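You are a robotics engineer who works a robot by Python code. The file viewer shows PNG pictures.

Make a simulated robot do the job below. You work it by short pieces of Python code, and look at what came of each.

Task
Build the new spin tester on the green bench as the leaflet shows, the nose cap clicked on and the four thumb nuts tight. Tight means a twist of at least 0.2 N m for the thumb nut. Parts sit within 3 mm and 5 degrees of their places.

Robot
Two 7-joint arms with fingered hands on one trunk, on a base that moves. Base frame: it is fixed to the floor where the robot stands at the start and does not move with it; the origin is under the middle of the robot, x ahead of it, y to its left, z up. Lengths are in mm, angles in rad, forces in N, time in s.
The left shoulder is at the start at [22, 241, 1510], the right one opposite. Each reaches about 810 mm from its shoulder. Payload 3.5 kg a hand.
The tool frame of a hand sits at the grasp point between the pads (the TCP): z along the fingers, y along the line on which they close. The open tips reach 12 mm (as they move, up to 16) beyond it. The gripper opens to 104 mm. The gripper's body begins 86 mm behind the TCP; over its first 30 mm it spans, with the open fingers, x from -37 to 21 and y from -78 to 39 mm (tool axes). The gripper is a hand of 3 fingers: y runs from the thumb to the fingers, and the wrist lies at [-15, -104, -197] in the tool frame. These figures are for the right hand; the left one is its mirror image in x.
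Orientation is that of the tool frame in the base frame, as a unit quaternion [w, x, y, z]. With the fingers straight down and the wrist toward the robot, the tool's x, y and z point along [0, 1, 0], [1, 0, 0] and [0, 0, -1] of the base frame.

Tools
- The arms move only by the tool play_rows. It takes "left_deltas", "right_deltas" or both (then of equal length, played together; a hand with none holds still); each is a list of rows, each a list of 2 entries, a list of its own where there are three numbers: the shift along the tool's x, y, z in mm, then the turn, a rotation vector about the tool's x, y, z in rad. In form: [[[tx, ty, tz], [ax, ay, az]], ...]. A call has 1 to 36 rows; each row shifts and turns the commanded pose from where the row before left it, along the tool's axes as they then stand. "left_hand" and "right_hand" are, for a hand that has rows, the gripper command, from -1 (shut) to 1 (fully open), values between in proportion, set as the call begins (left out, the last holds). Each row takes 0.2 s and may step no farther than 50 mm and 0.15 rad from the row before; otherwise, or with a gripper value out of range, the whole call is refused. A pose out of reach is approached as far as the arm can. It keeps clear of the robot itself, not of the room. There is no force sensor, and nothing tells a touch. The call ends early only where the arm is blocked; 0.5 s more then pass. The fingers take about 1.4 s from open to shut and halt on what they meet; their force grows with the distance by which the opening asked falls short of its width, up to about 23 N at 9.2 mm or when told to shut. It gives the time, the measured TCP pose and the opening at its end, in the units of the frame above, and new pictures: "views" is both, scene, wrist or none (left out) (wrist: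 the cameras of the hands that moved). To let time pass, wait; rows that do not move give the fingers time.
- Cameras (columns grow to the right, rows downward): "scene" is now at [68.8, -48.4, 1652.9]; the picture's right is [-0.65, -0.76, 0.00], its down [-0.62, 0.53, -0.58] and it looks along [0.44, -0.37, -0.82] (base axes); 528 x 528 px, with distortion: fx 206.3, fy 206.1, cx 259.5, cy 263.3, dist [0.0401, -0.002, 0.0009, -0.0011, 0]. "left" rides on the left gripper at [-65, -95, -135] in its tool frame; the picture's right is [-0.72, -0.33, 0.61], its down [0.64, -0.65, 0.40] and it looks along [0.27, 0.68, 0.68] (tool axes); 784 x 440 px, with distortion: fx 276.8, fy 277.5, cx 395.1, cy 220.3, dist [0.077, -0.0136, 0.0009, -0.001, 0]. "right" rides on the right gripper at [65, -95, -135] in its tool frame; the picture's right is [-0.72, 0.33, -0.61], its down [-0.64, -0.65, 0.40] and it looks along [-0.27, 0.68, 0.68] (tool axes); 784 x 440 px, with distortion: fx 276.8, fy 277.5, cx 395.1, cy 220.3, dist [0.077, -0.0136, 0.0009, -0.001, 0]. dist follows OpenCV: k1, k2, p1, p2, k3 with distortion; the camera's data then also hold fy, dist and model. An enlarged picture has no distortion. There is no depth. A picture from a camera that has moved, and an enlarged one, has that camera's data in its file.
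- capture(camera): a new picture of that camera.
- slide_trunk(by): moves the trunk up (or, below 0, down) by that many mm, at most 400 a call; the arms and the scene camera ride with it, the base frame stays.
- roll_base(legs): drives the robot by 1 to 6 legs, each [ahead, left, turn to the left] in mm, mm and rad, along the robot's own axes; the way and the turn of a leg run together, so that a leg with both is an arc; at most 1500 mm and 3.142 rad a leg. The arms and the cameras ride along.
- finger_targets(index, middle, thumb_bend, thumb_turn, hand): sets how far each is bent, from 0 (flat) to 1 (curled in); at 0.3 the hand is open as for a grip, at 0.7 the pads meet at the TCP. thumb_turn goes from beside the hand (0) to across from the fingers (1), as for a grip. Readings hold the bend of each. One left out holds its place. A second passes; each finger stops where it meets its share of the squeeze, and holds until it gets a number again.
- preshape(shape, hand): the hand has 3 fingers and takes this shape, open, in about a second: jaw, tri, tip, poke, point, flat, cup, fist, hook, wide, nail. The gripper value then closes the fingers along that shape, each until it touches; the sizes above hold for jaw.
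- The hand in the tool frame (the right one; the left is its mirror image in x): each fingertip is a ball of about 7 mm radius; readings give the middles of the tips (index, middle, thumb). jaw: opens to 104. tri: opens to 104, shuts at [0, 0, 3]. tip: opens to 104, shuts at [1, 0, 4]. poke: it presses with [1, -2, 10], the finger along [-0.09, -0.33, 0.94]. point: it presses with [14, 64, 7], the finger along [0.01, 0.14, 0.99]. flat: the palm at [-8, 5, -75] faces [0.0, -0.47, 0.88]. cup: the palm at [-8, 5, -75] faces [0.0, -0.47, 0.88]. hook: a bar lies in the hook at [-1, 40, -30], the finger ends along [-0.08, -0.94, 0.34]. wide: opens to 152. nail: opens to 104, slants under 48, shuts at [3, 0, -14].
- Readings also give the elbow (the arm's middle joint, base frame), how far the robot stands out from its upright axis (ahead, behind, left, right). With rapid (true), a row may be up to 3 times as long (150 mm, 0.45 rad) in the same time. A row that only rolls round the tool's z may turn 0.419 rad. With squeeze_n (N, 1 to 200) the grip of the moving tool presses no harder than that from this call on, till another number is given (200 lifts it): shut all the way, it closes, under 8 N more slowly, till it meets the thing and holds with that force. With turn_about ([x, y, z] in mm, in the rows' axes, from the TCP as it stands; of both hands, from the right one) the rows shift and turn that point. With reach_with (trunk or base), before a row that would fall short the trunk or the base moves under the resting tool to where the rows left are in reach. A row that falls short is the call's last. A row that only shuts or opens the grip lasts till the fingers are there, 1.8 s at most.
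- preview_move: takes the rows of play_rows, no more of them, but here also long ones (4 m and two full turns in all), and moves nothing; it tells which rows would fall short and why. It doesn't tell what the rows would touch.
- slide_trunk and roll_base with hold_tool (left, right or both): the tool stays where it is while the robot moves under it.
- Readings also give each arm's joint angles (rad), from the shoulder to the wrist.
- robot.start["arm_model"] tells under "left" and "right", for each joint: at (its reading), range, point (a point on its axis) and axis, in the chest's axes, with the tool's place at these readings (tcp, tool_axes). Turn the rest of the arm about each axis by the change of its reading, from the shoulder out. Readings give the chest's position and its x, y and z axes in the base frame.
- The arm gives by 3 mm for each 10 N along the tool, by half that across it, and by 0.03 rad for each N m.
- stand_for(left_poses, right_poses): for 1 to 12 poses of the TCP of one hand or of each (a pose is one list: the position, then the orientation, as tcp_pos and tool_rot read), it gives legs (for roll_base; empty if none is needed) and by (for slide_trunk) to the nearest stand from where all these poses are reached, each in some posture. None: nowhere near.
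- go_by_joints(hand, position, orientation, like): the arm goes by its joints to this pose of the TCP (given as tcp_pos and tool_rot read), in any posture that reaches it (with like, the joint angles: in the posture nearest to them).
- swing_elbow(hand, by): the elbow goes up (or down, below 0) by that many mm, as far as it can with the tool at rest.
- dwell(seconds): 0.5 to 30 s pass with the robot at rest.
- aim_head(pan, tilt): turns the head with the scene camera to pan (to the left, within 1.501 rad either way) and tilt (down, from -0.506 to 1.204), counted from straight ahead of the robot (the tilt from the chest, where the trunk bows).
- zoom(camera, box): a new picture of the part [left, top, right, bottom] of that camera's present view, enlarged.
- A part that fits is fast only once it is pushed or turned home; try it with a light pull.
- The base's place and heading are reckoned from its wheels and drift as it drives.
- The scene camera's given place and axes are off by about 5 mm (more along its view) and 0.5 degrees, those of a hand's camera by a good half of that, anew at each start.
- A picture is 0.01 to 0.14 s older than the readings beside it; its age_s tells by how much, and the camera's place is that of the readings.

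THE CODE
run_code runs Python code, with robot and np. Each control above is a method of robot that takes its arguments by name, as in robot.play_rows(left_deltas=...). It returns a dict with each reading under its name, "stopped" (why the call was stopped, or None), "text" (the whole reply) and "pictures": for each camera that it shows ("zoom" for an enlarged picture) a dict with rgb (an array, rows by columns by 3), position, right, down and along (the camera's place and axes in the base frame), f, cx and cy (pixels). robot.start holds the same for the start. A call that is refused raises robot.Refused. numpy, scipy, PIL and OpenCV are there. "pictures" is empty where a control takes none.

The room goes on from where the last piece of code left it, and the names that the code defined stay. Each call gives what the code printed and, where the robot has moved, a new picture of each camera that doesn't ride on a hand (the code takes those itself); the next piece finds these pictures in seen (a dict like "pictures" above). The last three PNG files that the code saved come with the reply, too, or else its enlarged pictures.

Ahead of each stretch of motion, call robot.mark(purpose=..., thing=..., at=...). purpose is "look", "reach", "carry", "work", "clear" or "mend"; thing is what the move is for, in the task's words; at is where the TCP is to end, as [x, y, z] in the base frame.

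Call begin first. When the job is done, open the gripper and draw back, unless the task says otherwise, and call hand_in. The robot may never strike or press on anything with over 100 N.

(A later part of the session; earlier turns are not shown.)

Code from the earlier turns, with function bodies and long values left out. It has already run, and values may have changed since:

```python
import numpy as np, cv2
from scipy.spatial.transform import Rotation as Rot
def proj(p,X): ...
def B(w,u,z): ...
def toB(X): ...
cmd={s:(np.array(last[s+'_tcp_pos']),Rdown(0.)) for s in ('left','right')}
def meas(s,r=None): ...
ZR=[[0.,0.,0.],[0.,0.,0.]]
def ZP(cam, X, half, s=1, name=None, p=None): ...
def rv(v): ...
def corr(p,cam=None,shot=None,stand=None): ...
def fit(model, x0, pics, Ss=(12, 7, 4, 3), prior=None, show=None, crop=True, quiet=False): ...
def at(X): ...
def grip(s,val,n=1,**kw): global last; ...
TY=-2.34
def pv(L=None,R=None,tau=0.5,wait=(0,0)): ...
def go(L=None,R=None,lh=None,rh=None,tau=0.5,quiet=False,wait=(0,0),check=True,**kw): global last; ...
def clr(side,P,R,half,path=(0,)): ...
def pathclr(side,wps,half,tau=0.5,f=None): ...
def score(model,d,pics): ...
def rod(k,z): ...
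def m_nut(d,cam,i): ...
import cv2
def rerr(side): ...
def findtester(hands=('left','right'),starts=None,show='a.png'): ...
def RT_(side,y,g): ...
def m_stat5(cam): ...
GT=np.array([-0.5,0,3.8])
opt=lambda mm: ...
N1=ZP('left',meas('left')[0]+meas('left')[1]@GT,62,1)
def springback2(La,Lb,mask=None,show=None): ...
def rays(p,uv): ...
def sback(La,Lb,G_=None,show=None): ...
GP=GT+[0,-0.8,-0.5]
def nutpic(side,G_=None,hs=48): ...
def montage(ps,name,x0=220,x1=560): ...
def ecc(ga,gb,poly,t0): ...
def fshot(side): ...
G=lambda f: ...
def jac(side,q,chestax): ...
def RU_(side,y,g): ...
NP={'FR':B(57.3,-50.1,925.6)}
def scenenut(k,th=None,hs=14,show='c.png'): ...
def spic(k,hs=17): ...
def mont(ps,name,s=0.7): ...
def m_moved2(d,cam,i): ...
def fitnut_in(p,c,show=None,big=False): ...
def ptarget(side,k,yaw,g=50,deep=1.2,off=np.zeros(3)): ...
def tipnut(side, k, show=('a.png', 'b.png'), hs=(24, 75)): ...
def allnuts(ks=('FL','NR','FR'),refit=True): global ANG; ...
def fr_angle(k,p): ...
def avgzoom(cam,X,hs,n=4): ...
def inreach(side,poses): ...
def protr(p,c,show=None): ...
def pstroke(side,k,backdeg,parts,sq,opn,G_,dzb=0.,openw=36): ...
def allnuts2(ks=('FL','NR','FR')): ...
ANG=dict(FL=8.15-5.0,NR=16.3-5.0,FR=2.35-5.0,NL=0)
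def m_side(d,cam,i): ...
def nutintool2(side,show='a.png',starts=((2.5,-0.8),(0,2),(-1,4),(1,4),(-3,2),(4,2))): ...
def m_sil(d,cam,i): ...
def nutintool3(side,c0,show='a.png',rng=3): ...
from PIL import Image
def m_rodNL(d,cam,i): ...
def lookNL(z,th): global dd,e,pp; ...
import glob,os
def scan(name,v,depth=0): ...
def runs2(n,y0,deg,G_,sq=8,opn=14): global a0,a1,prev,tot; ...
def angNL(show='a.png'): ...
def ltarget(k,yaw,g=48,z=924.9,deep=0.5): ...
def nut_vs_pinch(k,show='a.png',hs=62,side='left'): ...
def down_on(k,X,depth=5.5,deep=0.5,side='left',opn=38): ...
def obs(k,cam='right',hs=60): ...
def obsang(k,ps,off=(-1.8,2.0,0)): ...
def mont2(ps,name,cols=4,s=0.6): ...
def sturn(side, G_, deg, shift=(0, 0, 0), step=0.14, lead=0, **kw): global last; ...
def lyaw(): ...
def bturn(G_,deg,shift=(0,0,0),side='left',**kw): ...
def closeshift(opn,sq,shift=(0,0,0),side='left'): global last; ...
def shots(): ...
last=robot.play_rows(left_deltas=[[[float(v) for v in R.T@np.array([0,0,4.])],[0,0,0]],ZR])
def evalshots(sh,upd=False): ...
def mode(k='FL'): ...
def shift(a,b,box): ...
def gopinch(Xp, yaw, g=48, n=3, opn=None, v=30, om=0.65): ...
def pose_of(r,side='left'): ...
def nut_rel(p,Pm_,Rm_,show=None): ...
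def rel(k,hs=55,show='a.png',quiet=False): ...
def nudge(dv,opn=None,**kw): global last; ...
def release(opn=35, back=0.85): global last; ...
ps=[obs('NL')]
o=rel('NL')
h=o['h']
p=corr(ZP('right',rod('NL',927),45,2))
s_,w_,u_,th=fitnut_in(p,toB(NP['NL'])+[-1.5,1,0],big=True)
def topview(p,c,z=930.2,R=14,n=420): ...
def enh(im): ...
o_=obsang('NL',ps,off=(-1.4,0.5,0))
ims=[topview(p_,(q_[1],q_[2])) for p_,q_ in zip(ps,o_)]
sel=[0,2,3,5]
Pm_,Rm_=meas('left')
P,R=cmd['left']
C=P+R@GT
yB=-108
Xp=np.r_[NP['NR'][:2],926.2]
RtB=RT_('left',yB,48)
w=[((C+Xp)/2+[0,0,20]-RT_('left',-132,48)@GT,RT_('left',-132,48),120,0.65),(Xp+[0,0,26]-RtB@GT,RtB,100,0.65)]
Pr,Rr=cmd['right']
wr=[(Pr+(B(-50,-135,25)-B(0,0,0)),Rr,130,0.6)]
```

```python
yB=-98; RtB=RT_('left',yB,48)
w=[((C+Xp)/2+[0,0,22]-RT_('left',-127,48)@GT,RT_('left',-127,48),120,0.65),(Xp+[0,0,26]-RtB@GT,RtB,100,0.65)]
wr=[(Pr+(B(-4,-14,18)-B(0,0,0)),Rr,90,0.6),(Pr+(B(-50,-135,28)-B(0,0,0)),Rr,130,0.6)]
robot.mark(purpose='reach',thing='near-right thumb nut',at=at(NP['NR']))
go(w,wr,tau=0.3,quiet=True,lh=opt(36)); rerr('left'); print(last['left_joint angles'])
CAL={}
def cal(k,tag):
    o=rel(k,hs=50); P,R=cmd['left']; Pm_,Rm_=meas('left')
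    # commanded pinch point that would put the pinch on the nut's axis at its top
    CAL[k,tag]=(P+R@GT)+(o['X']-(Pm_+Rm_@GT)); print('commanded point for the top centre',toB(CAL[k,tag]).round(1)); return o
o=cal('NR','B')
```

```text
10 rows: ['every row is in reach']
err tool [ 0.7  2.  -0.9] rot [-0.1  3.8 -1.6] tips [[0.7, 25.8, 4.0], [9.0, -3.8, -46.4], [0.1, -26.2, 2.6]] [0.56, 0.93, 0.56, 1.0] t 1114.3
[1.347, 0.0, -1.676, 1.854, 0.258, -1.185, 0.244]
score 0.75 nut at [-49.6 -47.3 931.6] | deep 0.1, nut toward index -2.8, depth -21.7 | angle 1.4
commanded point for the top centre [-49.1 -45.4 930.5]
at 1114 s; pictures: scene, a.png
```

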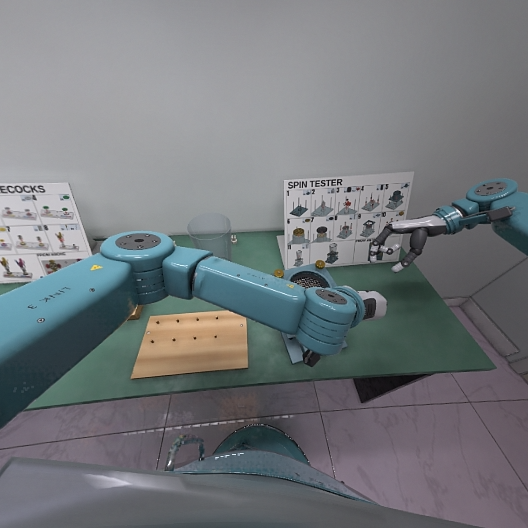

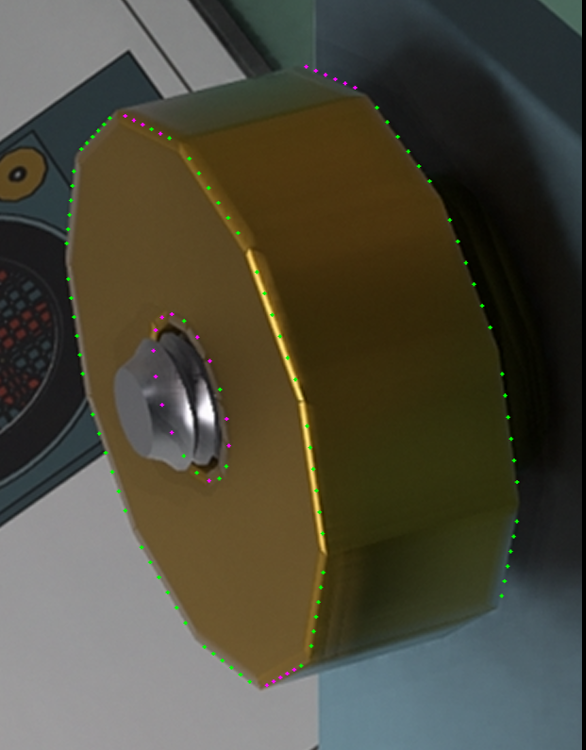

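```python
def toA(k,Xtop,yA,depth=4.4,deep=0.6,opn=36,dry=False,hi=9):
    P,R=cmd['left']; C=P+R@GT; RA=RT_('left',yA,48); h=RA[:,2]*[1,1,0]; h/=np.linalg.norm(h); Xp=Xtop+h*deep-[0,0,depth]; y0=lyaw(); w=[]
    for f in (0.33,0.66,1):
        Ri=RT_('left',y0+(yA-y0)*f,48); Xi=C*(1-f)+Xp*f
        if C[2]>Xp[2]+hi: Xi[2]=C[2]*(1-f)+(Xp[2]+hi)*f
        w.append((Xi-Ri@GT,Ri,40,0.65))
    if C[2]>Xp[2]+hi: w.append((Xp-RA@GT,RA,25,0.65))
    if dry: return pv(w,None,0.3)
    go(w,None,tau=0.3,quiet=True,lh=opt(opn)); rerr('left')
for yA in (-48,-52,-56,-60):
    if toA('NR',CAL['NR','B'],yA,dry=True): break
print(yA)
toA('NR',CAL['NR','B'],yA); print(last['left_joint angles'])
o=cal('NR','A')
q=ZP('right',rod('NR',927),50,1,name='b.png')
```

```text
11 rows: ['left hand would fall short: row 8, 9 (row 8: joint 2 at its end (1 is at the shoulder); short by 2.0 mm and 0.07 rad; no clear posture reaches the last pose from here; it does with the base -71.0 mm ahead and -71.0 to the left; it does with the tool turned by [-0.157, -0.07, -0.192] rad about the base axes; with reach_with the robot looks for a place from which the rows are in reach)']
10 rows: ['every row is in reach']
-52
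10 rows: ['every row is in reach']
err tool [ 2.8  0.  -1. ] rot [ -4.2   3.2 -36.8] tips [[0.7, 25.8, 4.0], [9.0, -3.8, -46.4], [0.1, -26.2, 2.6]] [0.56, 0.93, 0.56, 1.0] t 1116.6
[1.098, -0.407, -1.583, 1.36, -0.024, -1.772, 0.511]
score 0.73 nut at [-49.4 -47.5 932.2] | deep 3.1, nut toward index 1.5, depth 3.3 | angle 1.6
commanded point for the top centre [-50.3 -48.1 929.5]
at 1117 s; pictures: scene, a.png, b.png
```

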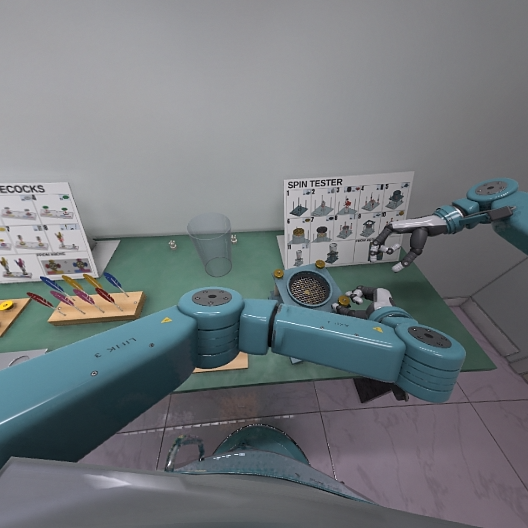

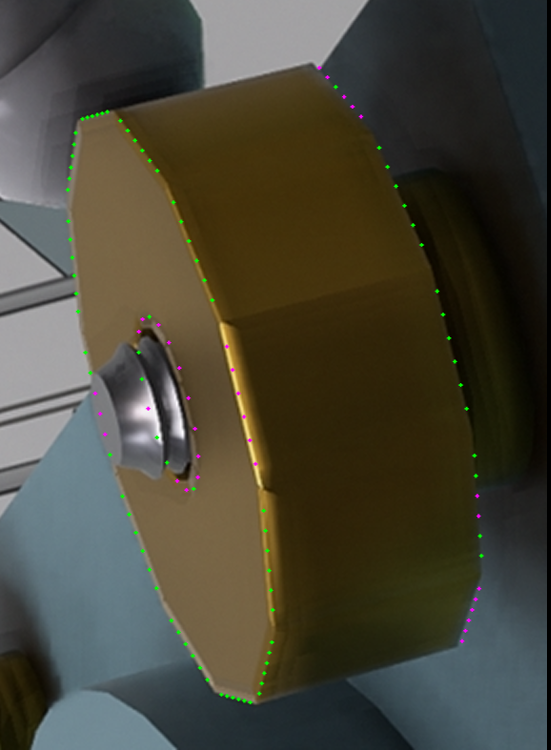

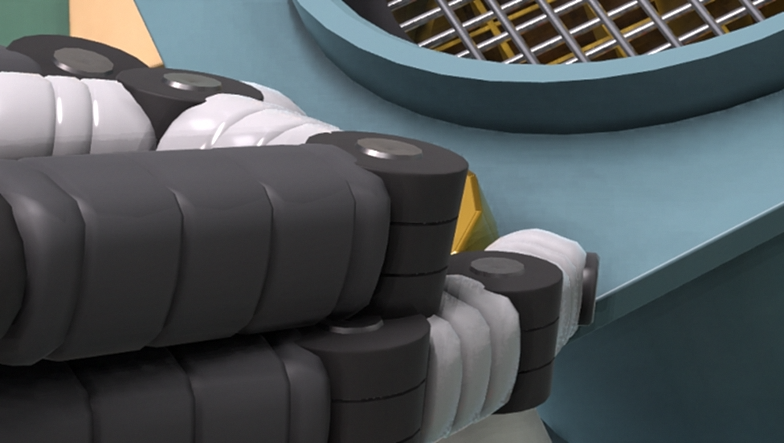

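```python
print(lyaw(), last['clock'])
RA=RT_('left',-56,48); h=RA[:,2]*[1,1,0]; h/=np.linalg.norm(h)
# half of the present error comes from the joint limit
Xt=CAL['NR','A']+0.5*(meas('left')[0]-cmd['left'][0])
Xp=Xt+h*0.5-[0,0,4.3]
go([(Xp-RA@GT,RA,12,0.4)],None,tau=0.2,quiet=True); rerr('left'); print(last['left_joint angles'])
o=cal('NR','A')
q=ZP('scene',rod('NR',927),18,1,name='b.png')
```

```text
-51.999999999999794 1116.6
3 rows: ['every row is in reach']
err tool [ 1.9 -0.7 -2.1] rot [ -2.6   2.1 -39.5] tips [[0.7, 25.8, 4.0], [9.0, -3.8, -46.4], [0.1, -26.2, 2.6]] [0.56, 0.93, 0.56, 1.0] t 1117.5
[1.105, -0.375, -1.59, 1.415, -0.014, -1.737, 0.482]
score 0.71 nut at [-48.  -47.4 932.2] | deep -1.6, nut toward index 1.2, depth 2.8 | angle 1.2
commanded point for the top centre [-47.4 -47.7 929.4]
at 1118 s; pictures: scene, a.png, b.png
```

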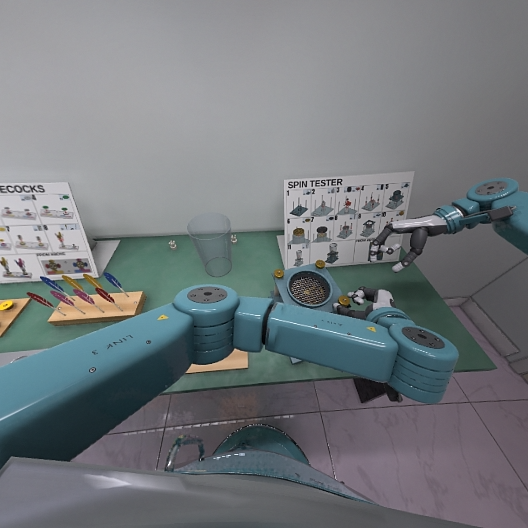

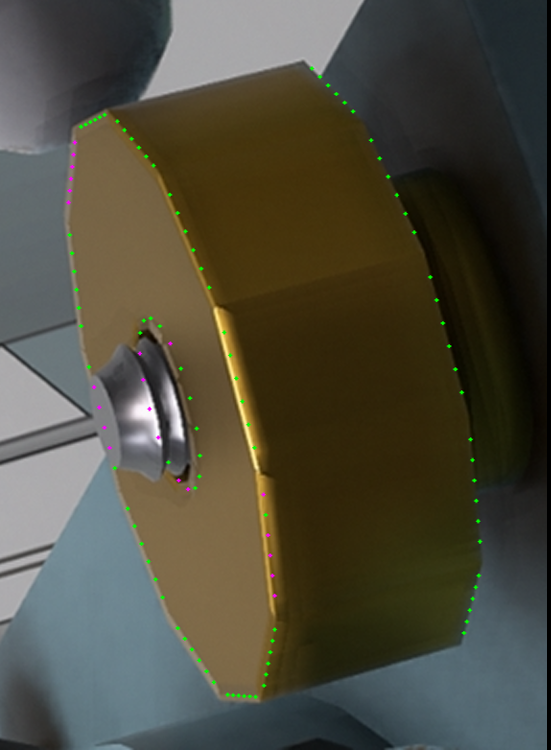

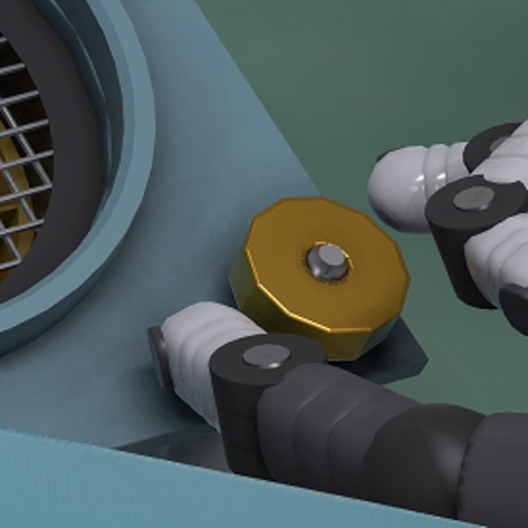

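```python
P,R=cmd['left']; Pm_,Rm_=meas('left')
cmd['left']=(P+0.7*(Pm_-P),rv([0,0,-0.037])@R); print(lyaw())
R=cmd['left'][1]
nudge(o['h']*(0.4-o['deep'])+R[:,1]*o['y']+np.array([0,0,o['depth']-4.4]))
o=cal('NR','A')
```

```text
-58.11994384198448
37.4 err tool [ 1.2 -0.7 -0.6] rot [-2.5  2.2 -2.5] tips [[0.7, 25.8, 4.0], [9.0, -3.8, -46.4], [0.1, -26.2, 2.6]] [0.56, 0.93, 0.56, 1.0] t 1118.0
score 0.74 nut at [-47.1 -47.4 930.8] | deep 0.0, nut toward index 0.9, depth 2.7 | angle 1.5
commanded point for the top centre [-47.  -48.1 929.6]
at 1118 s; pictures: scene, a.png
```

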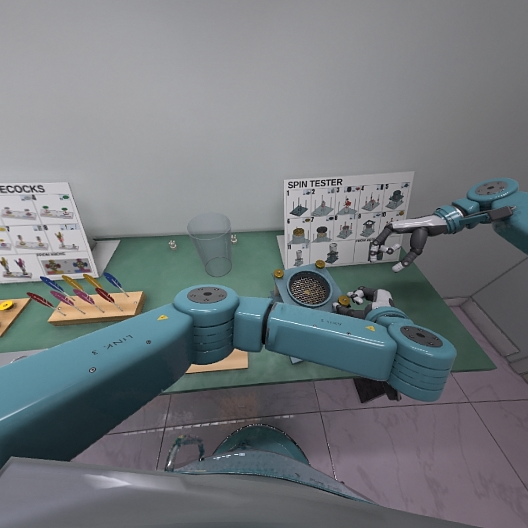

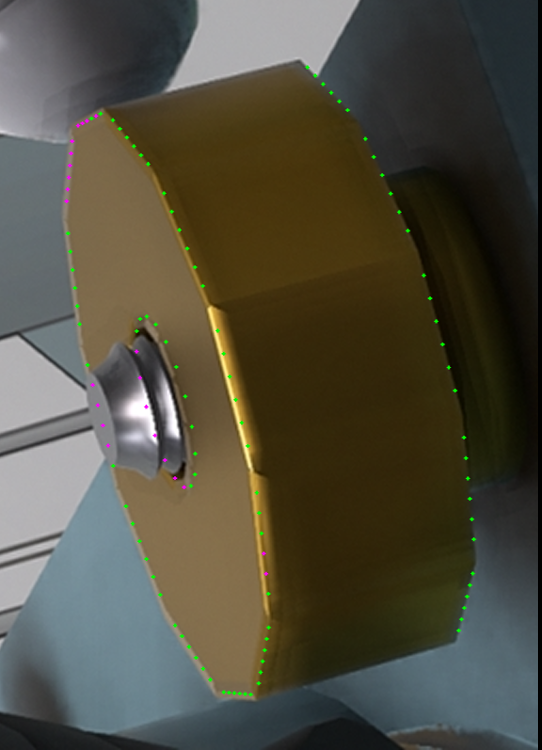

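```python
R=cmd['left'][1]
nudge(o['h']*0.4+R[:,1]*0.5+np.array([0,0,-1.7]))
o=rel('NR',hs=50)
def sobs(k): return corr(ZP('scene',np.r_[NP[k][:2],927],17,2))
if 3.4<o['depth']<5.6 and abs(o['deep']-0.3)<1.5:
    robot.mark(purpose='work',thing='near-right thumb nut: tighten',at=at(cmd['left'][0]))
    grip('left',opt(4),1,squeeze_n=12); rerr('left'); o=rel('NR',hs=65)
    q=ZP('scene',rod('NR',927),18,1,name='b.png')
```

```text
37.4 err tool [-1.  -0.2 -0.6] rot [-2.5  2.2 -2.5] tips [[-1.0, 24.3, 4.2], [9.0, -3.8, -46.4], [0.1, -26.2, 2.6]] [0.56, 0.93, 0.56, 1.0] t 1118.8
score 0.73 nut at [-47.9 -47.1 931.5] | deep -0.4, nut toward index -0.6, depth 6.6 | angle 1.5
at 1119 s; pictures: scene, a.png
```

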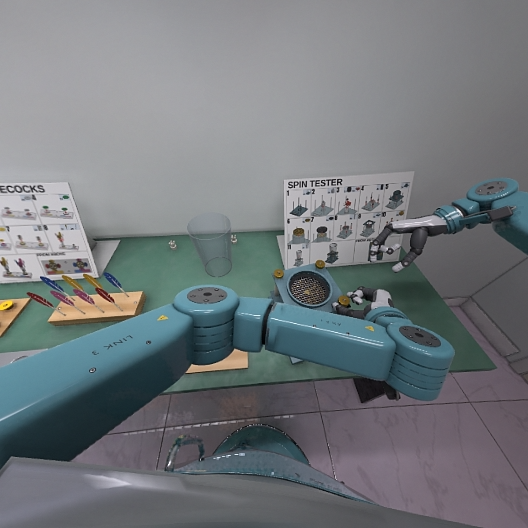

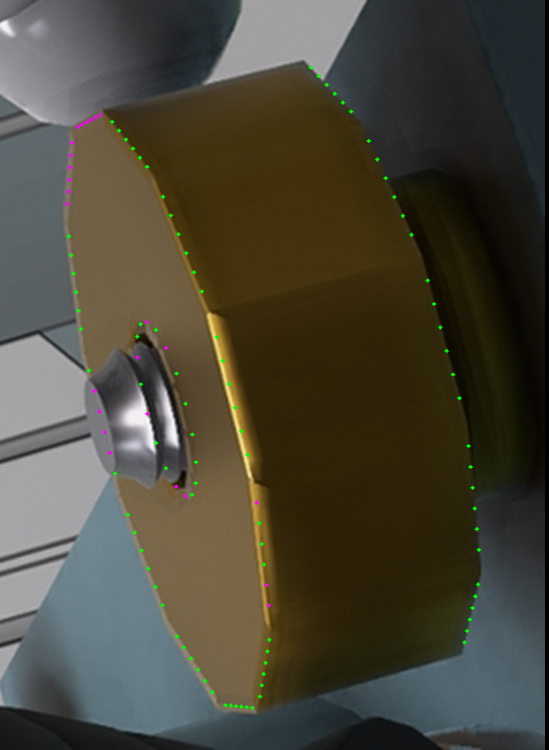

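```python
CM=np.array([[-0.72,-0.33,0.61],[0.64,-0.65,0.40],[0.27,0.68,0.68]]).T
p=ZP('left',np.r_[NP['NR'][:2],927],50,2); Pq,Rq=pose_of(p['read']); Pm_,Rm_=meas('left')
print('last vs picture reading',(Pq-Pm_).round(2),p['read']['clock'],last['clock'])
for i in range(3):
    p=ZP('left',np.r_[NP['NR'][:2],927],50,1); Pq,Rq=pose_of(p['read'])
    print('camera in tool',(Rq.T@(np.array(p['position'])-Pq)).round(2),(Rq.T@np.array(p['along'])).round(4))
```

```text
last vs picture reading [0. 0. 0.] 1118.8 1118.8
camera in tool [ -62.5  -94.6 -135.2] [0.3 0.7 0.7]
camera in tool [ -62.5  -94.6 -135.2] [0.3 0.7 0.7]
camera in tool [ -62.5  -94.6 -135.2] [0.3 0.7 0.7]
at 1119 s; pictures: 3874_zoom.png, 3876_zoom.png, 3878_zoom.png
```

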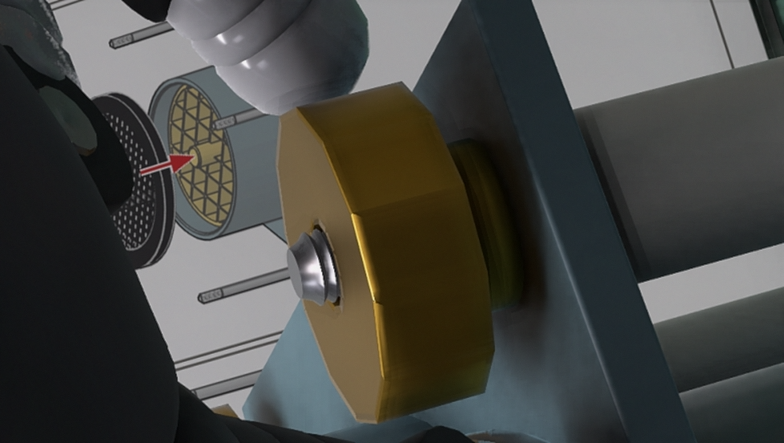

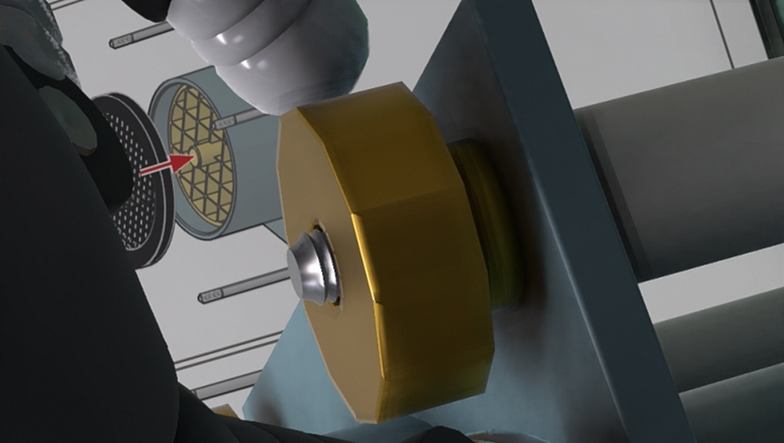

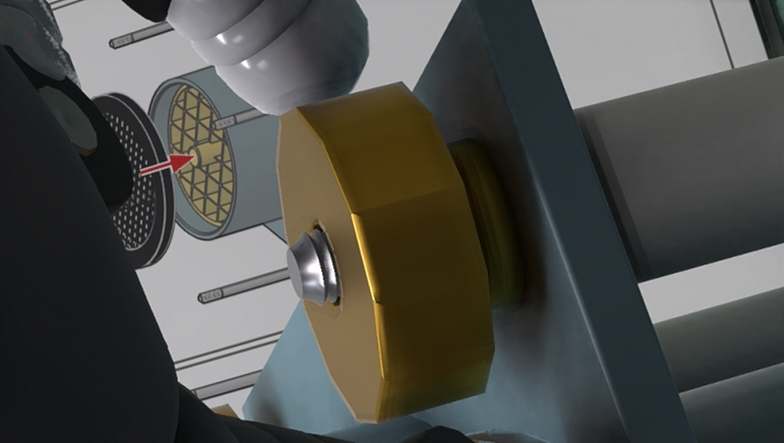

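```python
cands=[]
for n_,v in list(globals().items()):
    if n_ in ('cands',): continue
    scan(n_,v)
seenp={}
for n_,v in cands:
    r_=v.get('read')
    if v.get('cam')=='left' and isinstance(r_,dict) and 'left_tcp_pos' in r_:
        Pq,Rq=pose_of(r_); F=np.array([v['right'],v['down'],v['along']]).T
        seenp[(r_['clock'],tuple(np.round(v['position'],1)))]=(n_,Rq.T@(np.array(v['position'])-Pq),Rq.T@F)
for kk,(n_,c_,F_) in sorted(seenp.items()): print(kk[0],n_,c_.round(1),(1000*Rot.from_matrix(F_@np.linalg.inv(CM)).as_rotvec()).round(0))
```

```text
12.4 LA [ -63.9  -94.  -134.7] [-7. -2.  1.]
39.7 Lold [ -64.5  -94.9 -134.9] [-5.  2.  2.]
70.5 Ll [ -64.6  -95.  -134.8] [-6.  2.  2.]
368.0 Lz2 [ -64.1  -93.8 -135.2] [-4. -1. -1.]
407.5 Lzg [ -67.1  -93.5 -135.7] [-7. -3.  1.]
415.3 Lg [ -66.2  -92.3 -133.9] [-8. -2.  2.]
426.7 Lz [ -64.8  -97.  -134.7] [-5. -0. -2.]
651.8 Zold [ -64.2  -96.8 -133.6] [-8. -7.  0.]
680.3 Znew [ -64.5  -95.5 -134.9] [-5. -5.  1.]
680.3 Wd [ -62.7  -95.2 -134.9] [-2. -1.  1.]
798.3 N1 [ -63.   -94.  -134.3] [-6.  0.  1.]
804.6 pa [ -65.7  -95.1 -133.9] [-7. -2. -4.]
812.3 pFR [ -63.8  -94.9 -133.2] [-5. -3. -0.]
831.1 pFL2 [ -66.3  -95.1 -133.9] [-6. -5. -2.]
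831.1 q2 [ -65.4  -95.4 -134.6] [-3. -1. -2.]
940.8 p_ [ -62.7  -93.7 -133.7] [-4. -2. -1.]
944.6 pH [ -65.1  -94.8 -134.1] [-9. -4. -2.]
962.1 p2 [ -64.6  -94.8 -134. ] [-7. -5. -1.]
965.7 g [ -64.9  -94.4 -134.1] [-7. -4.  1.]
970.4 Hg [ -66.7  -94.2 -135. ] [-9. -4. -2.]
970.4 Hzg [ -66.8  -94.2 -135. ] [-9. -4. -3.]
971.4 pp[1] [ -66.7  -93.6 -135.8] [-6. -5.  0.]
1118.8 p [ -62.5  -94.6 -135.1] [-1. -0. -2.]
at 1119 s; pictures: none, as the robot has not moved
```

```python
raw=[v for kk,v in seenp.items() if not v[0].endswith('g') or v[0]=='g']
cM=np.mean([v[1] for v in raw],0); U_,_,Vt_=np.linalg.svd(np.mean([v[2] for v in raw],0)); FM=U_@Vt_; print(cM)
def toolpose(praw):
    F=np.array([praw['right'],praw['down'],praw['along']]).T; U_,_,Vt_=np.linalg.svd(F); Rt=U_@Vt_@FM.T; return np.array(praw['position'])-Rt@cM,Rt
def rel(k,hs=55,show='a.png',quiet=False,praw=None):
    praw=praw or ZP('left',np.r_[NP[k][:2],927],hs,2); Pm_,Rm_=toolpose(praw); p=corr(praw); c=toB(NP[k]); res=[]
    m=lambda d,cam,i:m_nut(dict(d,tw=0,tu=0),cam,i)
    for t in (0,10,20):
        for a_,b_,z_ in ((0,0,0),(3,0,0),(-3,0,0),(0,3,0),(0,-3,0),(0,0,3),(0,0,-3)):
            d=fit(m,dict(w=c[0]+a_,u=c[1]+b_,z=930.5+z_,th=t),[p],Ss=(40,28,18,10,6,4,3),quiet=True); res.append((score(m,d,[p]),d))
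    s_,d=max(res,key=lambda x:x[0] if abs(x[1]['z']-930.5)<5 else 0)
    if show: fit(m,d,[p],Ss=(3,),quiet=True,show=show)
    X=B(d['w'],d['u'],d['z']); G=Pm_+Rm_@GT; h=Rm_[:,2]*[1,1,0]; h/=np.linalg.norm(h)
    out=dict(s=s_,deep=(G-X)@h,y=(X-G)@Rm_[:,1],depth=(X-G)[2],ang=(d['th']-TY)%30,X=X,h=h,off=X-G)
    if not quiet: print('score %.2f nut at %s | deep %.1f, nut toward index %.1f, depth %.1f | angle %.1f'%(s_,np.round([d['w'],d['u'],d['z']],1),out['deep'],out['y'],out['depth'],out['ang']))
    return out
def cal(k,tag):
    o=rel(k,hs=50); P,R=cmd['left']; CAL[k,tag]=(P+R@GT)+o['off']; print('commanded point for the top centre',toB(CAL[k,tag]).round(1)); return o
o=cal('NR','A')
rel('FL',praw=N1,show=None) if False else None
```

```text
[ -64.4  -94.9 -134.5]
score 0.74 nut at [-47.9 -47.1 931.5] | deep 0.8, nut toward index -0.3, depth 4.6 | angle 1.6
commanded point for the top centre [-47.7 -47.6 929.8]
at 1119 s; pictures: a.png
```

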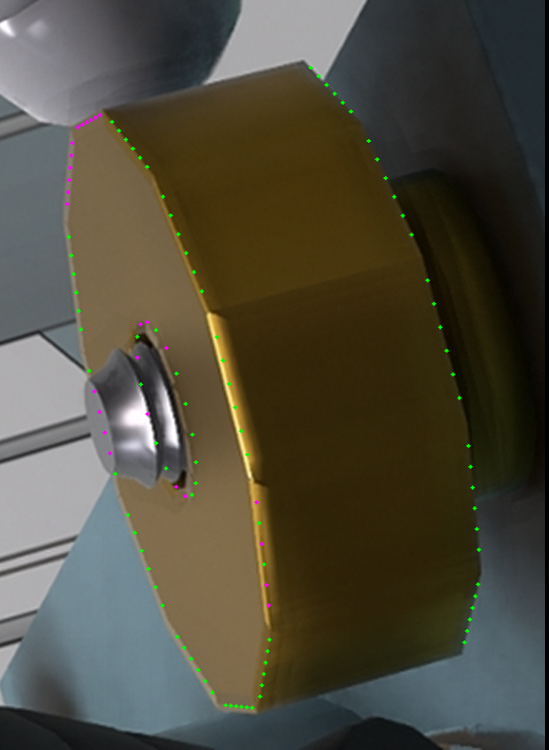

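```python
def lp(k): return ZP('left',np.r_[NP[k][:2],927],62,2)
def release(opn=35,back=0.7):
    global last
    P,R=cmd['left']; Pm_,Rm_=meas('left'); e=Pm_-P; e=e*back if np.linalg.norm(e)>4.5 else e*0
    last=robot.play_rows(left_deltas=[[[float(v) for v in R.T@e],[0,0,0]],ZR,ZR],left_hand=opt(opn)); cmd['left']=(P+e,R); print('released',e.round(1),end=' '); rerr('left')
def hardstroke(k,steps,drift=(0,0,0),opn=35):
    global LP
    LP=[]; drift=np.array(drift,float); T=sum(steps)
    grip('left',opt(4),1,squeeze_n=12); grip('left',-1,1,squeeze_n=200); rerr('left'); LP.append(lp(k))
    for a in steps:
        bturn(GP,a,drift*a/T,step=0.13); LP.append(lp(k))
        if np.linalg.norm(meas('left')[0]-cmd['left'][0])>6.5: print('pushed off'); break
    release(opn); LP.append(lp(k))
def report(k):
    out=[rel(k,praw=p,show='t%d.png'%i) for i,p in enumerate(LP)]
    ims=[Image.open('t%d.png'%i) for i in range(len(LP))]; ims=[im.resize((int(im.width*500/im.height),500)) for im in ims]
    W=sum(im.width for im in ims); M=Image.new('RGB',(W,500)); x=0
    for im in ims: M.paste(im,(x,0)); x+=im.width
    M=M.resize((min(W,1880),int(500*min(W,1880)/W))); 
    for i in range(len(LP)): os.remove('t%d.png'%i)
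    M.save('a.png'); return out
robot.mark(purpose='work',thing='near-right thumb nut: tighten',at=at(cmd['left'][0]))
hardstroke('NR',(14,14,13))
out=report('NR')
```

```text
left width 19.8 tips [[-1.0, 14.7, 4.1], [8.3, -3.4, -53.1], [0.5, -18.3, 3.6]] bend [0.63, 0.96, 0.62, 1.0] t 1120.8 None
left width 18.1 tips [[-0.4, 15.4, 4.0], [7.9, -2.6, -57.9], [-0.2, -16.9, 2.4]] bend [0.63, 1.0, 0.62, 1.0] t 1121.4 None
err tool [-1.1 -0.4 -0.5] rot [-3.6  3.9 -0.6] tips [[-0.4, 15.4, 4.0], [7.9, -2.6, -57.9], [-0.2, -16.9, 2.4]] [0.63, 1.0, 0.62, 1.0] t 1121.4
16.8 err tool [-1.1  0.  -0.8] rot [-4.2  6.1 -0.6] tips [[-0.4, 15.4, 4.0], [7.6, -2.8, -59.1], [-0.2, -16.9, 2.4]] [0.63, 1.0, 0.62, 1.0] t 1123.2
16.4 err tool [-0.1 -0.7 -0.8] rot [-4.2  1.  -2. ] tips [[0.1, 16.4, 3.7], [8.6, -3.2, -59.6], [-0.2, -16.9, 2.4]] [0.62, 1.0, 0.62, 1.0] t 1124.3
18.0 err tool [ 0.2 -0.3 -0.6] rot [-7.   1.   1.5] tips [[0.1, 16.4, 3.7], [7.7, -2.7, -58.5], [0.0, -15.7, 2.4]] [0.63, 1.0, 0.62, 1.0] t 1125.3
released [-0.  0.  0.] err tool [ 2.1 -0.7 -1.3] rot [-6.4 -1.   4.2] tips [[-0.1, 24.4, 4.2], [9.6, -3.7, -47.0], [-0.4, -24.4, 1.9]] [0.56, 0.93, 0.58, 1.0] t 1127.2
score 0.57 nut at [-48.2 -47.1 931.6] | deep 1.0, nut toward index -0.3, depth 4.6 | angle 1.4
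score 0.59 nut at [-49.4 -47.7 931.6] | deep 2.0, nut toward index -0.5, depth 5.0 | angle 19.3
score 0.56 nut at [-49.7 -48.4 931.9] | deep 1.8, nut toward index 0.2, depth 4.8 | angle 6.6
score 0.54 nut at [-49.  -49.1 931.2] | deep 1.9, nut toward index 0.4, depth 4.7 | angle 24.3
score 0.73 nut at [-49.2 -47.6 931.4] | deep 1.3, nut toward index -0.1, depth 3.5 | angle 23.7
at 1127 s; pictures: scene, a.png
```

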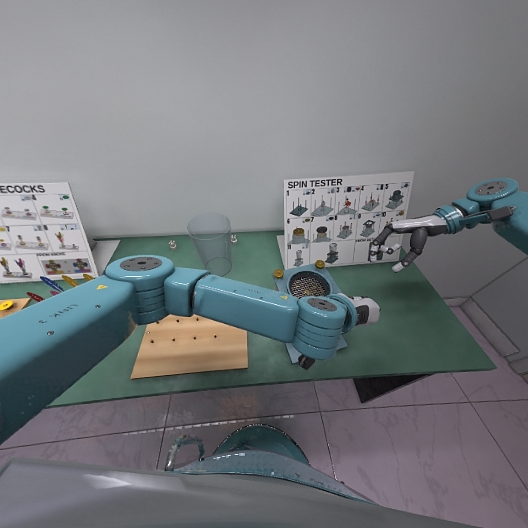

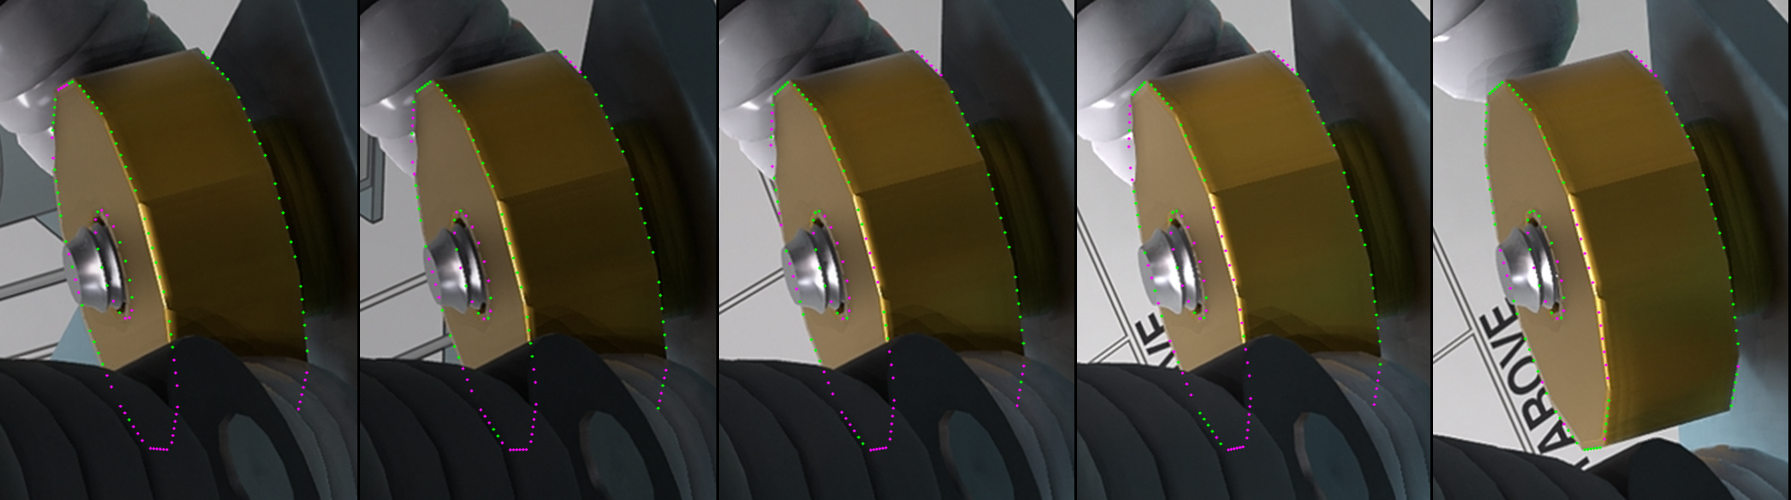

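```python
def rewind(k,deg,shift=(0,0,0)):
    bturn(GP,-deg,shift); o=rel(k,hs=50,show=None)
    R=cmd['left'][1]; dv=o['h']*(0.5-o['deep'])+R[:,1]*o['y']+np.array([0,0,o['depth']-4.5])
    return o,dv
def hardstroke(k,steps,drift=(0,0,0),opn=35,dv=None):
    global LP
    LP=[]; drift=np.array(drift,float); T=sum(steps)
    if dv is not None and np.linalg.norm(dv)>0.9: nudge(dv)
    grip('left',opt(4),1,squeeze_n=12); grip('left',-1,1,squeeze_n=200); rerr('left'); LP.append(lp(k))
    for a in steps:
        bturn(GP,a,drift*a/T,step=0.13); LP.append(lp(k))
        if np.linalg.norm(meas('left')[0]-cmd['left'][0])>6.5: print('pushed off'); break
    release(opn); LP.append(lp(k))
o,dv=rewind('NR',41); print(dv.round(1))
if np.linalg.norm(dv)<3:
    hardstroke('NR',(14,14,13),drift=(-0.5,0.2,-0.9),dv=dv)
    out=report('NR')
```

```text
34.8 err tool [ 0.3 -0.8 -0.6] rot [-2.8  4.  -2.4] tips [[-0.1, 24.4, 4.2], [9.6, -3.7, -47.0], [0.5, -25.9, 3.9]] [0.56, 0.93, 0.57, 1.0] t 1129.0
score 0.67 nut at [-47.7 -47.2 930.3] | deep 0.2, nut toward index 0.5, depth 4.2 | angle 23.9
[ 0.4 -0.4 -0.3]
left width 17.3 tips [[-1.2, 15.9, 5.4], [7.7, -1.2, -51.3], [-0.3, -17.9, 3.1]] bend [0.62, 0.95, 0.62, 1.0] t 1130.8 None
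left width 16.3 tips [[-0.7, 14.9, 3.5], [8.3, 0.2, -53.6], [-0.3, -17.9, 3.1]] bend [0.63, 0.97, 0.63, 1.0] t 1131.3 None
err tool [ 0.8 -0.6 -0.6] rot [-4.  -0.7 -3.2] tips [[-0.7, 14.9, 3.5], [8.3, 0.2, -53.6], [-0.3, -17.9, 3.1]] [0.63, 0.97, 0.63, 1.0] t 1131.3
15.2 err tool [ 1.1  0.1 -0.5] rot [-7.5 -1.   2.3] tips [[-0.7, 14.9, 3.5], [9.0, -0.3, -57.3], [-0.3, -17.9, 3.1]] [0.63, 1.0, 0.63, 1.0] t 1132.4
14.5 err tool [ 3.  -0.1  2.5] rot [-6.4  2.   8.1] tips [[-0.7, 14.9, 3.5], [9.3, -1.9, -58.7], [-0.6, -15.6, 2.1]] [0.63, 1.0, 0.64, 1.0] t 1133.4
14.5 err tool [ 4.1 -0.2  2.6] rot [-8.  -1.7 12.7] tips [[-0.1, 15.0, 4.4], [9.3, -1.9, -58.7], [0.1, -13.8, 1.6]] [0.63, 1.0, 0.64, 1.0] t 1134.2
released [ 3.  -1.3  0.9] err tool [-0.5  1.7 -1.9] rot [-7.4  3.8 -0.9] tips [[0.0, 25.1, 4.0], [9.3, -4.2, -52.5], [0.8, -24.0, 1.3]] [0.56, 0.96, 0.57, 1.0] t 1135.3
score 0.53 nut at [-50.4 -47.  931. ] | deep 2.4, nut toward index -0.9, depth 4.5 | angle 22.4
score 0.52 nut at [-48.5 -47.  932.2] | deep 2.2, nut toward index -0.6, depth 4.5 | angle 10.6
score 0.59 nut at [-48.3 -47.7 930.7] | deep 4.7, nut toward index 0.8, depth 4.8 | angle 10.1
score 0.58 nut at [-48.1 -49.4 931.1] | deep 5.6, nut toward index 1.4, depth 5.1 | angle 3.9
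score 0.69 nut at [-48.2 -47.5 931.9] | deep 2.9, nut toward index -0.4, depth 3.6 | angle 3.6
at 1136 s; pictures: scene, a.png
```

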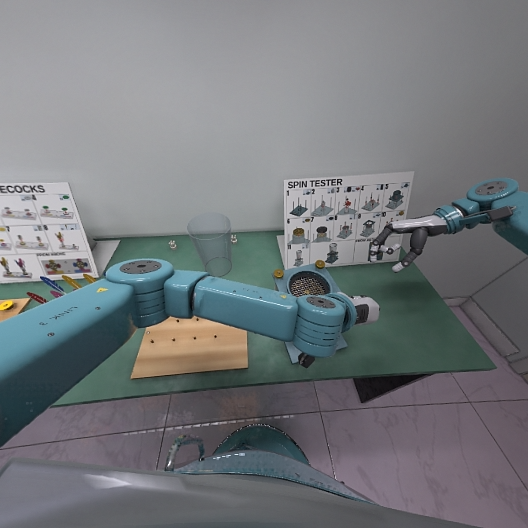

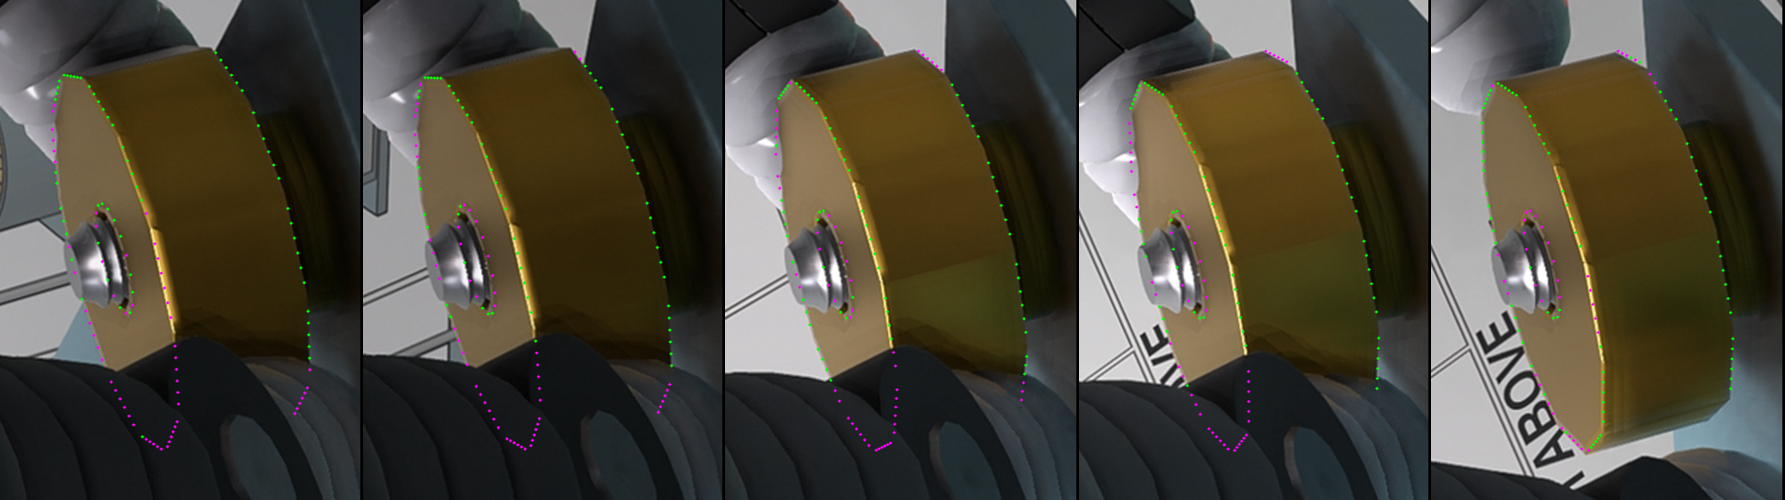

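```python
bturn(GP,-41,(-2.9+0.5,1.1,0.2)); o=rel('NR',hs=50,show=None)
R=cmd['left'][1]; dv=o['h']*(-0.5-o['deep'])+R[:,1]*o['y']+np.array([0,0,o['depth']-4.6]); print(dv.round(1))
if np.linalg.norm(dv)<3.5:
    hardstroke('NR',(11,11,11),drift=(-0.8,0.2,-0.7),dv=dv)
    out=report('NR')
```

```text
36.8 err tool [ 0.2 -1.  -1.9] rot [-4.6  5.6  1.3] tips [[0.0, 25.1, 4.0], [8.9, -3.6, -47.7], [0.1, -26.6, 2.7]] [0.56, 0.93, 0.57, 1.0] t 1137.4
score 0.70 nut at [-47.2 -48.5 930.7] | deep 0.7, nut toward index 1.1, depth 4.2 | angle 3.6
[-0.8 -1.4 -0.4]
36.8 err tool [ 0.6 -0.7 -1.2] rot [-5.2  8.2 -3.3] tips [[0.0, 25.1, 4.0], [8.9, -3.6, -47.7], [0.1, -26.6, 2.7]] [0.56, 0.93, 0.57, 1.0] t 1137.8
left width 19.9 tips [[0.5, 15.0, 4.0], [8.9, -3.4, -57.6], [0.5, -18.4, 2.8]] bend [0.63, 1.0, 0.62, 1.0] t 1140.3 None
left width 18.6 tips [[-0.1, 15.3, 4.3], [8.9, -3.4, -57.6], [0.3, -17.4, 3.1]] bend [0.64, 1.0, 0.62, 1.0] t 1140.8 None
err tool [ 0.6 -0.6 -1.3] rot [-6.8  6.1 -4.2] tips [[-0.1, 15.3, 4.3], [8.9, -3.4, -57.6], [0.3, -17.4, 3.1]] [0.64, 1.0, 0.62, 1.0] t 1140.8
17.0 err tool [ 1.5 -0.4 -0.4] rot [-4.2 -1.9  1.7] tips [[-1.5, 15.6, 3.7], [8.9, -3.4, -57.6], [-1.7, -16.9, 1.7]] [0.63, 1.0, 0.62, 1.0] t 1141.9
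17.0 err tool [ 1.7  0.  -0.5] rot [-0.3  0.1  2.7] tips [[-0.3, 15.7, 4.2], [8.1, -2.2, -57.2], [-1.7, -16.9, 1.7]] [0.63, 1.0, 0.62, 1.0] t 1142.9
17.0 err tool [ 1.7 -0.5 -1.1] rot [-3.6 -5.7  2.1] tips [[-0.3, 15.7, 4.2], [7.4, -2.0, -58.9], [-1.7, -16.9, 1.7]] [0.63, 1.0, 0.62, 1.0] t 1144.0
released [0. 0. 0.] err tool [ 0.6  0.6 -2.3] rot [-2.5 -4.1  0.2] tips [[0.1, 24.7, 3.9], [9.7, -3.8, -47.2], [0.2, -26.9, 2.8]] [0.56, 0.93, 0.56, 1.0] t 1146.4
score 0.54 nut at [-47.9 -48.6 931.4] | deep 1.6, nut toward index -1.9, depth 4.3 | angle 3.6
score 0.55 nut at [-47.7 -47.2 930.8] | deep 1.1, nut toward index 0.0, depth 3.7 | angle 3.5
score 0.57 nut at [-48.8 -47.4 932.7] | deep 1.4, nut toward index -0.4, depth 3.9 | angle 24.5
score 0.51 nut at [-50.2 -46.2 932. ] | deep 3.4, nut toward index -1.8, depth 5.1 | angle 14.4
score 0.70 nut at [-47.9 -47.4 931.2] | deep 1.0, nut toward index -1.1, depth 5.1 | angle 16.9
at 1148 s; pictures: scene, a.png
```

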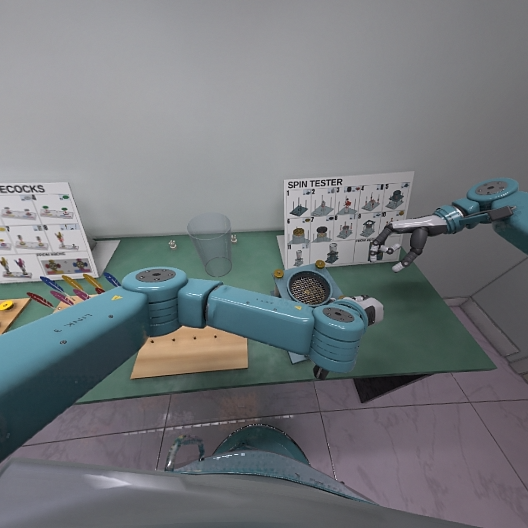

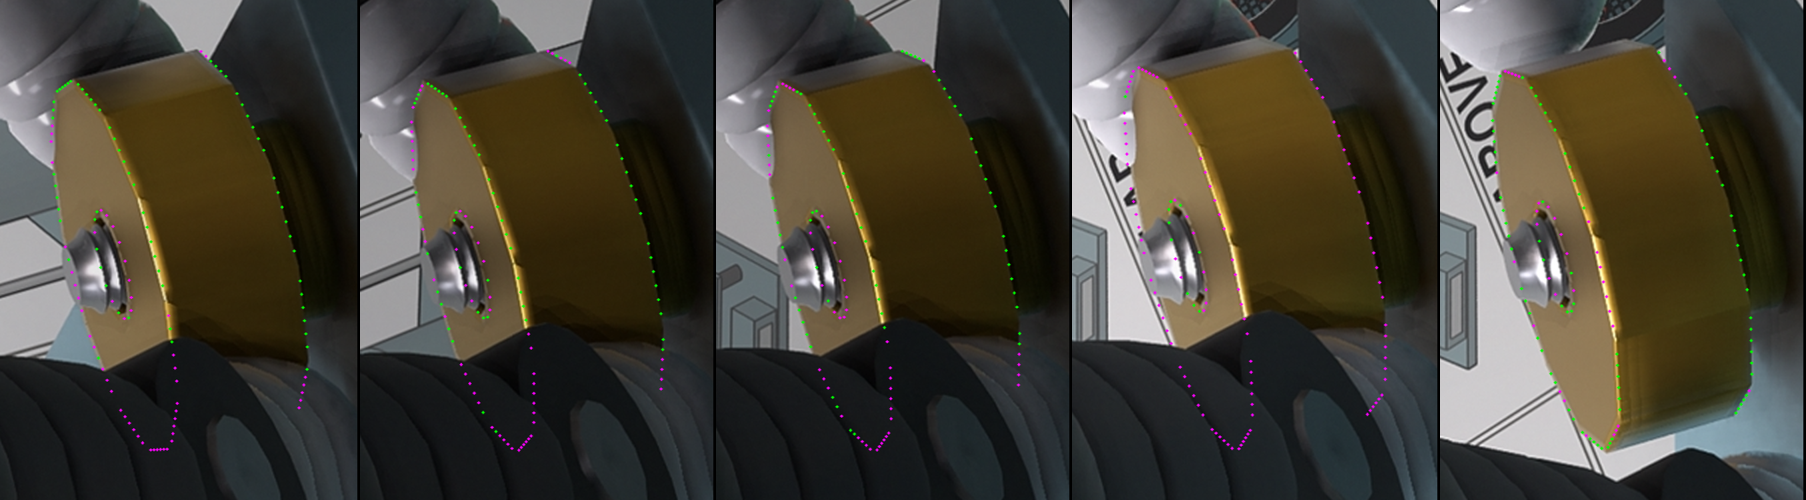

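```python
print(lyaw())
bturn(GP,-(-56.5-lyaw())*1.0 if False else (lyaw()+56.5),(0.8,-0.2,0.9)); print(lyaw()); o=rel('NR',hs=50,show=None)
R=cmd['left'][1]; dv=o['h']*(-0.4-o['deep'])+R[:,1]*o['y']+np.array([0,0,o['depth']-4.6]); print(dv.round(1))
if np.linalg.norm(dv)<3.5:
    hardstroke('NR',(10,10,10,10),drift=(-0.8,0.2,-0.5),dv=dv)
    out=report('NR')
```

```text
-91.11994384198263
37.4 err tool [-0.4  0.1 -0.2] rot [-0.5  4.5  3.5] tips [[0.1, 24.7, 3.9], [9.7, -3.8, -47.2], [0.2, -26.9, 2.8]] [0.56, 0.93, 0.56, 1.0] t 1150.8
-56.50000000000115
score 0.66 nut at [-49.8 -46.6 931.3] | deep 1.6, nut toward index -2.8, depth 5.4 | angle 17.8
[-2.8  2.   0.8]
at 1152 s; pictures: scene, 3953_zoom.png
```

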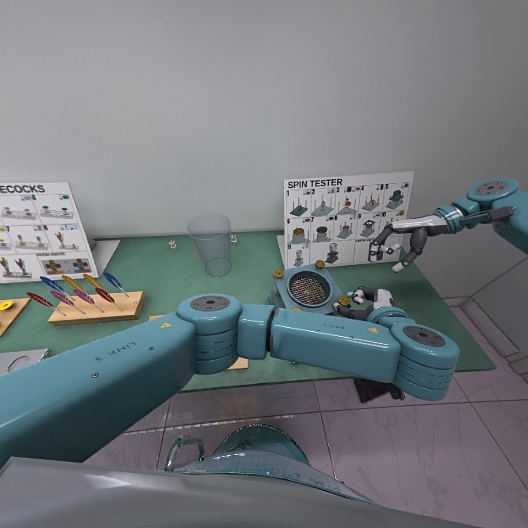

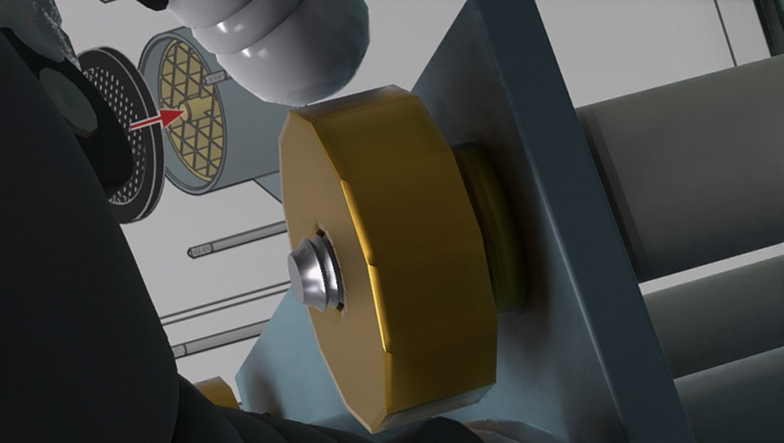

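```python
hardstroke('NR',(10,10,10,10),drift=(0.3,-0.3,-0.3),dv=dv+[0,0,0.3])
out=report('NR')
```

```text
37.5 err tool [ 1.5 -0.2 -1.6] rot [ 2.2  3.1 -2. ] tips [[0.2, 23.2, 3.7], [9.7, -3.8, -47.2], [0.2, -26.9, 2.8]] [0.56, 0.93, 0.56, 1.0] t 1156.1
left width 21.5 tips [[-0.1, 18.5, 4.0], [9.1, -3.4, -52.0], [0.1, -16.5, 2.5]] bend [0.61, 0.96, 0.62, 1.0] t 1157.6 None
left width 21.1 tips [[-3.3, 18.4, 4.8], [8.3, -2.5, -58.6], [-0.9, -15.9, 1.7]] bend [0.61, 1.0, 0.63, 1.0] t 1158.3 None
err tool [ 0.8 -0.7 -1.6] rot [1.7 2.2 4.5] tips [[-3.3, 18.4, 4.8], [8.3, -2.5, -58.6], [-0.9, -15.9, 1.7]] [0.61, 1.0, 0.63, 1.0] t 1158.3
19.9 err tool [-1.   0.2 -4.5] rot [-4.7 -4.7  1.7] tips [[-3.6, 15.9, 4.4], [8.3, -2.5, -58.6], [-0.9, -15.9, 1.7]] [0.63, 1.0, 0.63, 1.0] t 1159.3
19.9 err tool [-1.4 -0.6 -4.1] rot [-5.5 -0.8  5.2] tips [[-3.6, 15.9, 4.4], [8.3, -2.5, -58.6], [-3.1, -15.1, 1.9]] [0.63, 1.0, 0.63, 1.0] t 1160.2
19.3 err tool [-0.5  0.4 -4.5] rot [-2.3  3.4  1.1] tips [[-3.6, 15.9, 4.4], [8.3, -2.5, -58.6], [-4.1, -14.0, 1.8]] [0.63, 1.0, 0.63, 1.0] t 1161.1
19.3 err tool [-3.4  2.4 -8.2] rot [-5.9  2.1 -5.8] tips [[-7.2, 10.5, 3.5], [8.3, -2.5, -58.6], [-6.3, -10.6, 1.4]] [0.68, 1.0, 0.64, 0.99] t 1162.1
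pushed off
released [-6.   0.7  2.1] err tool [ 0.7 -0.1 -0.2] rot [-0.9 -0.8 -3.2] tips [[-4.3, 24.0, 4.9], [9.1, -3.4, -52.7], [-2.4, -25.2, 2.4]] [0.57, 0.96, 0.55, 1.0] t 1163.2
score 0.57 nut at [-47.1 -47.5 930.6] | deep -0.8, nut toward index 1.6, depth 2.4 | angle 18.1
score 0.55 nut at [-49.6 -47.  931.8] | deep -2.9, nut toward index 0.1, depth 3.4 | angle 18.4
score 0.48 nut at [-48.6 -47.4 930.2] | deep -4.6, nut toward index 0.7, depth 2.5 | angle 18.2
score 0.45 nut at [-49.2 -48.3 930.6] | deep -5.2, nut toward index 0.1, depth 2.4 | angle 10.9
score 0.34 nut at [-47.9 -48.3 931. ] | deep -9.1, nut toward index 0.2, depth 0.4 | angle 10.9
score 0.56 nut at [-50.3 -46.7 932.1] | deep -6.0, nut toward index -2.4, depth 2.6 | angle 10.7
at 1163 s; pictures: scene, a.png
```

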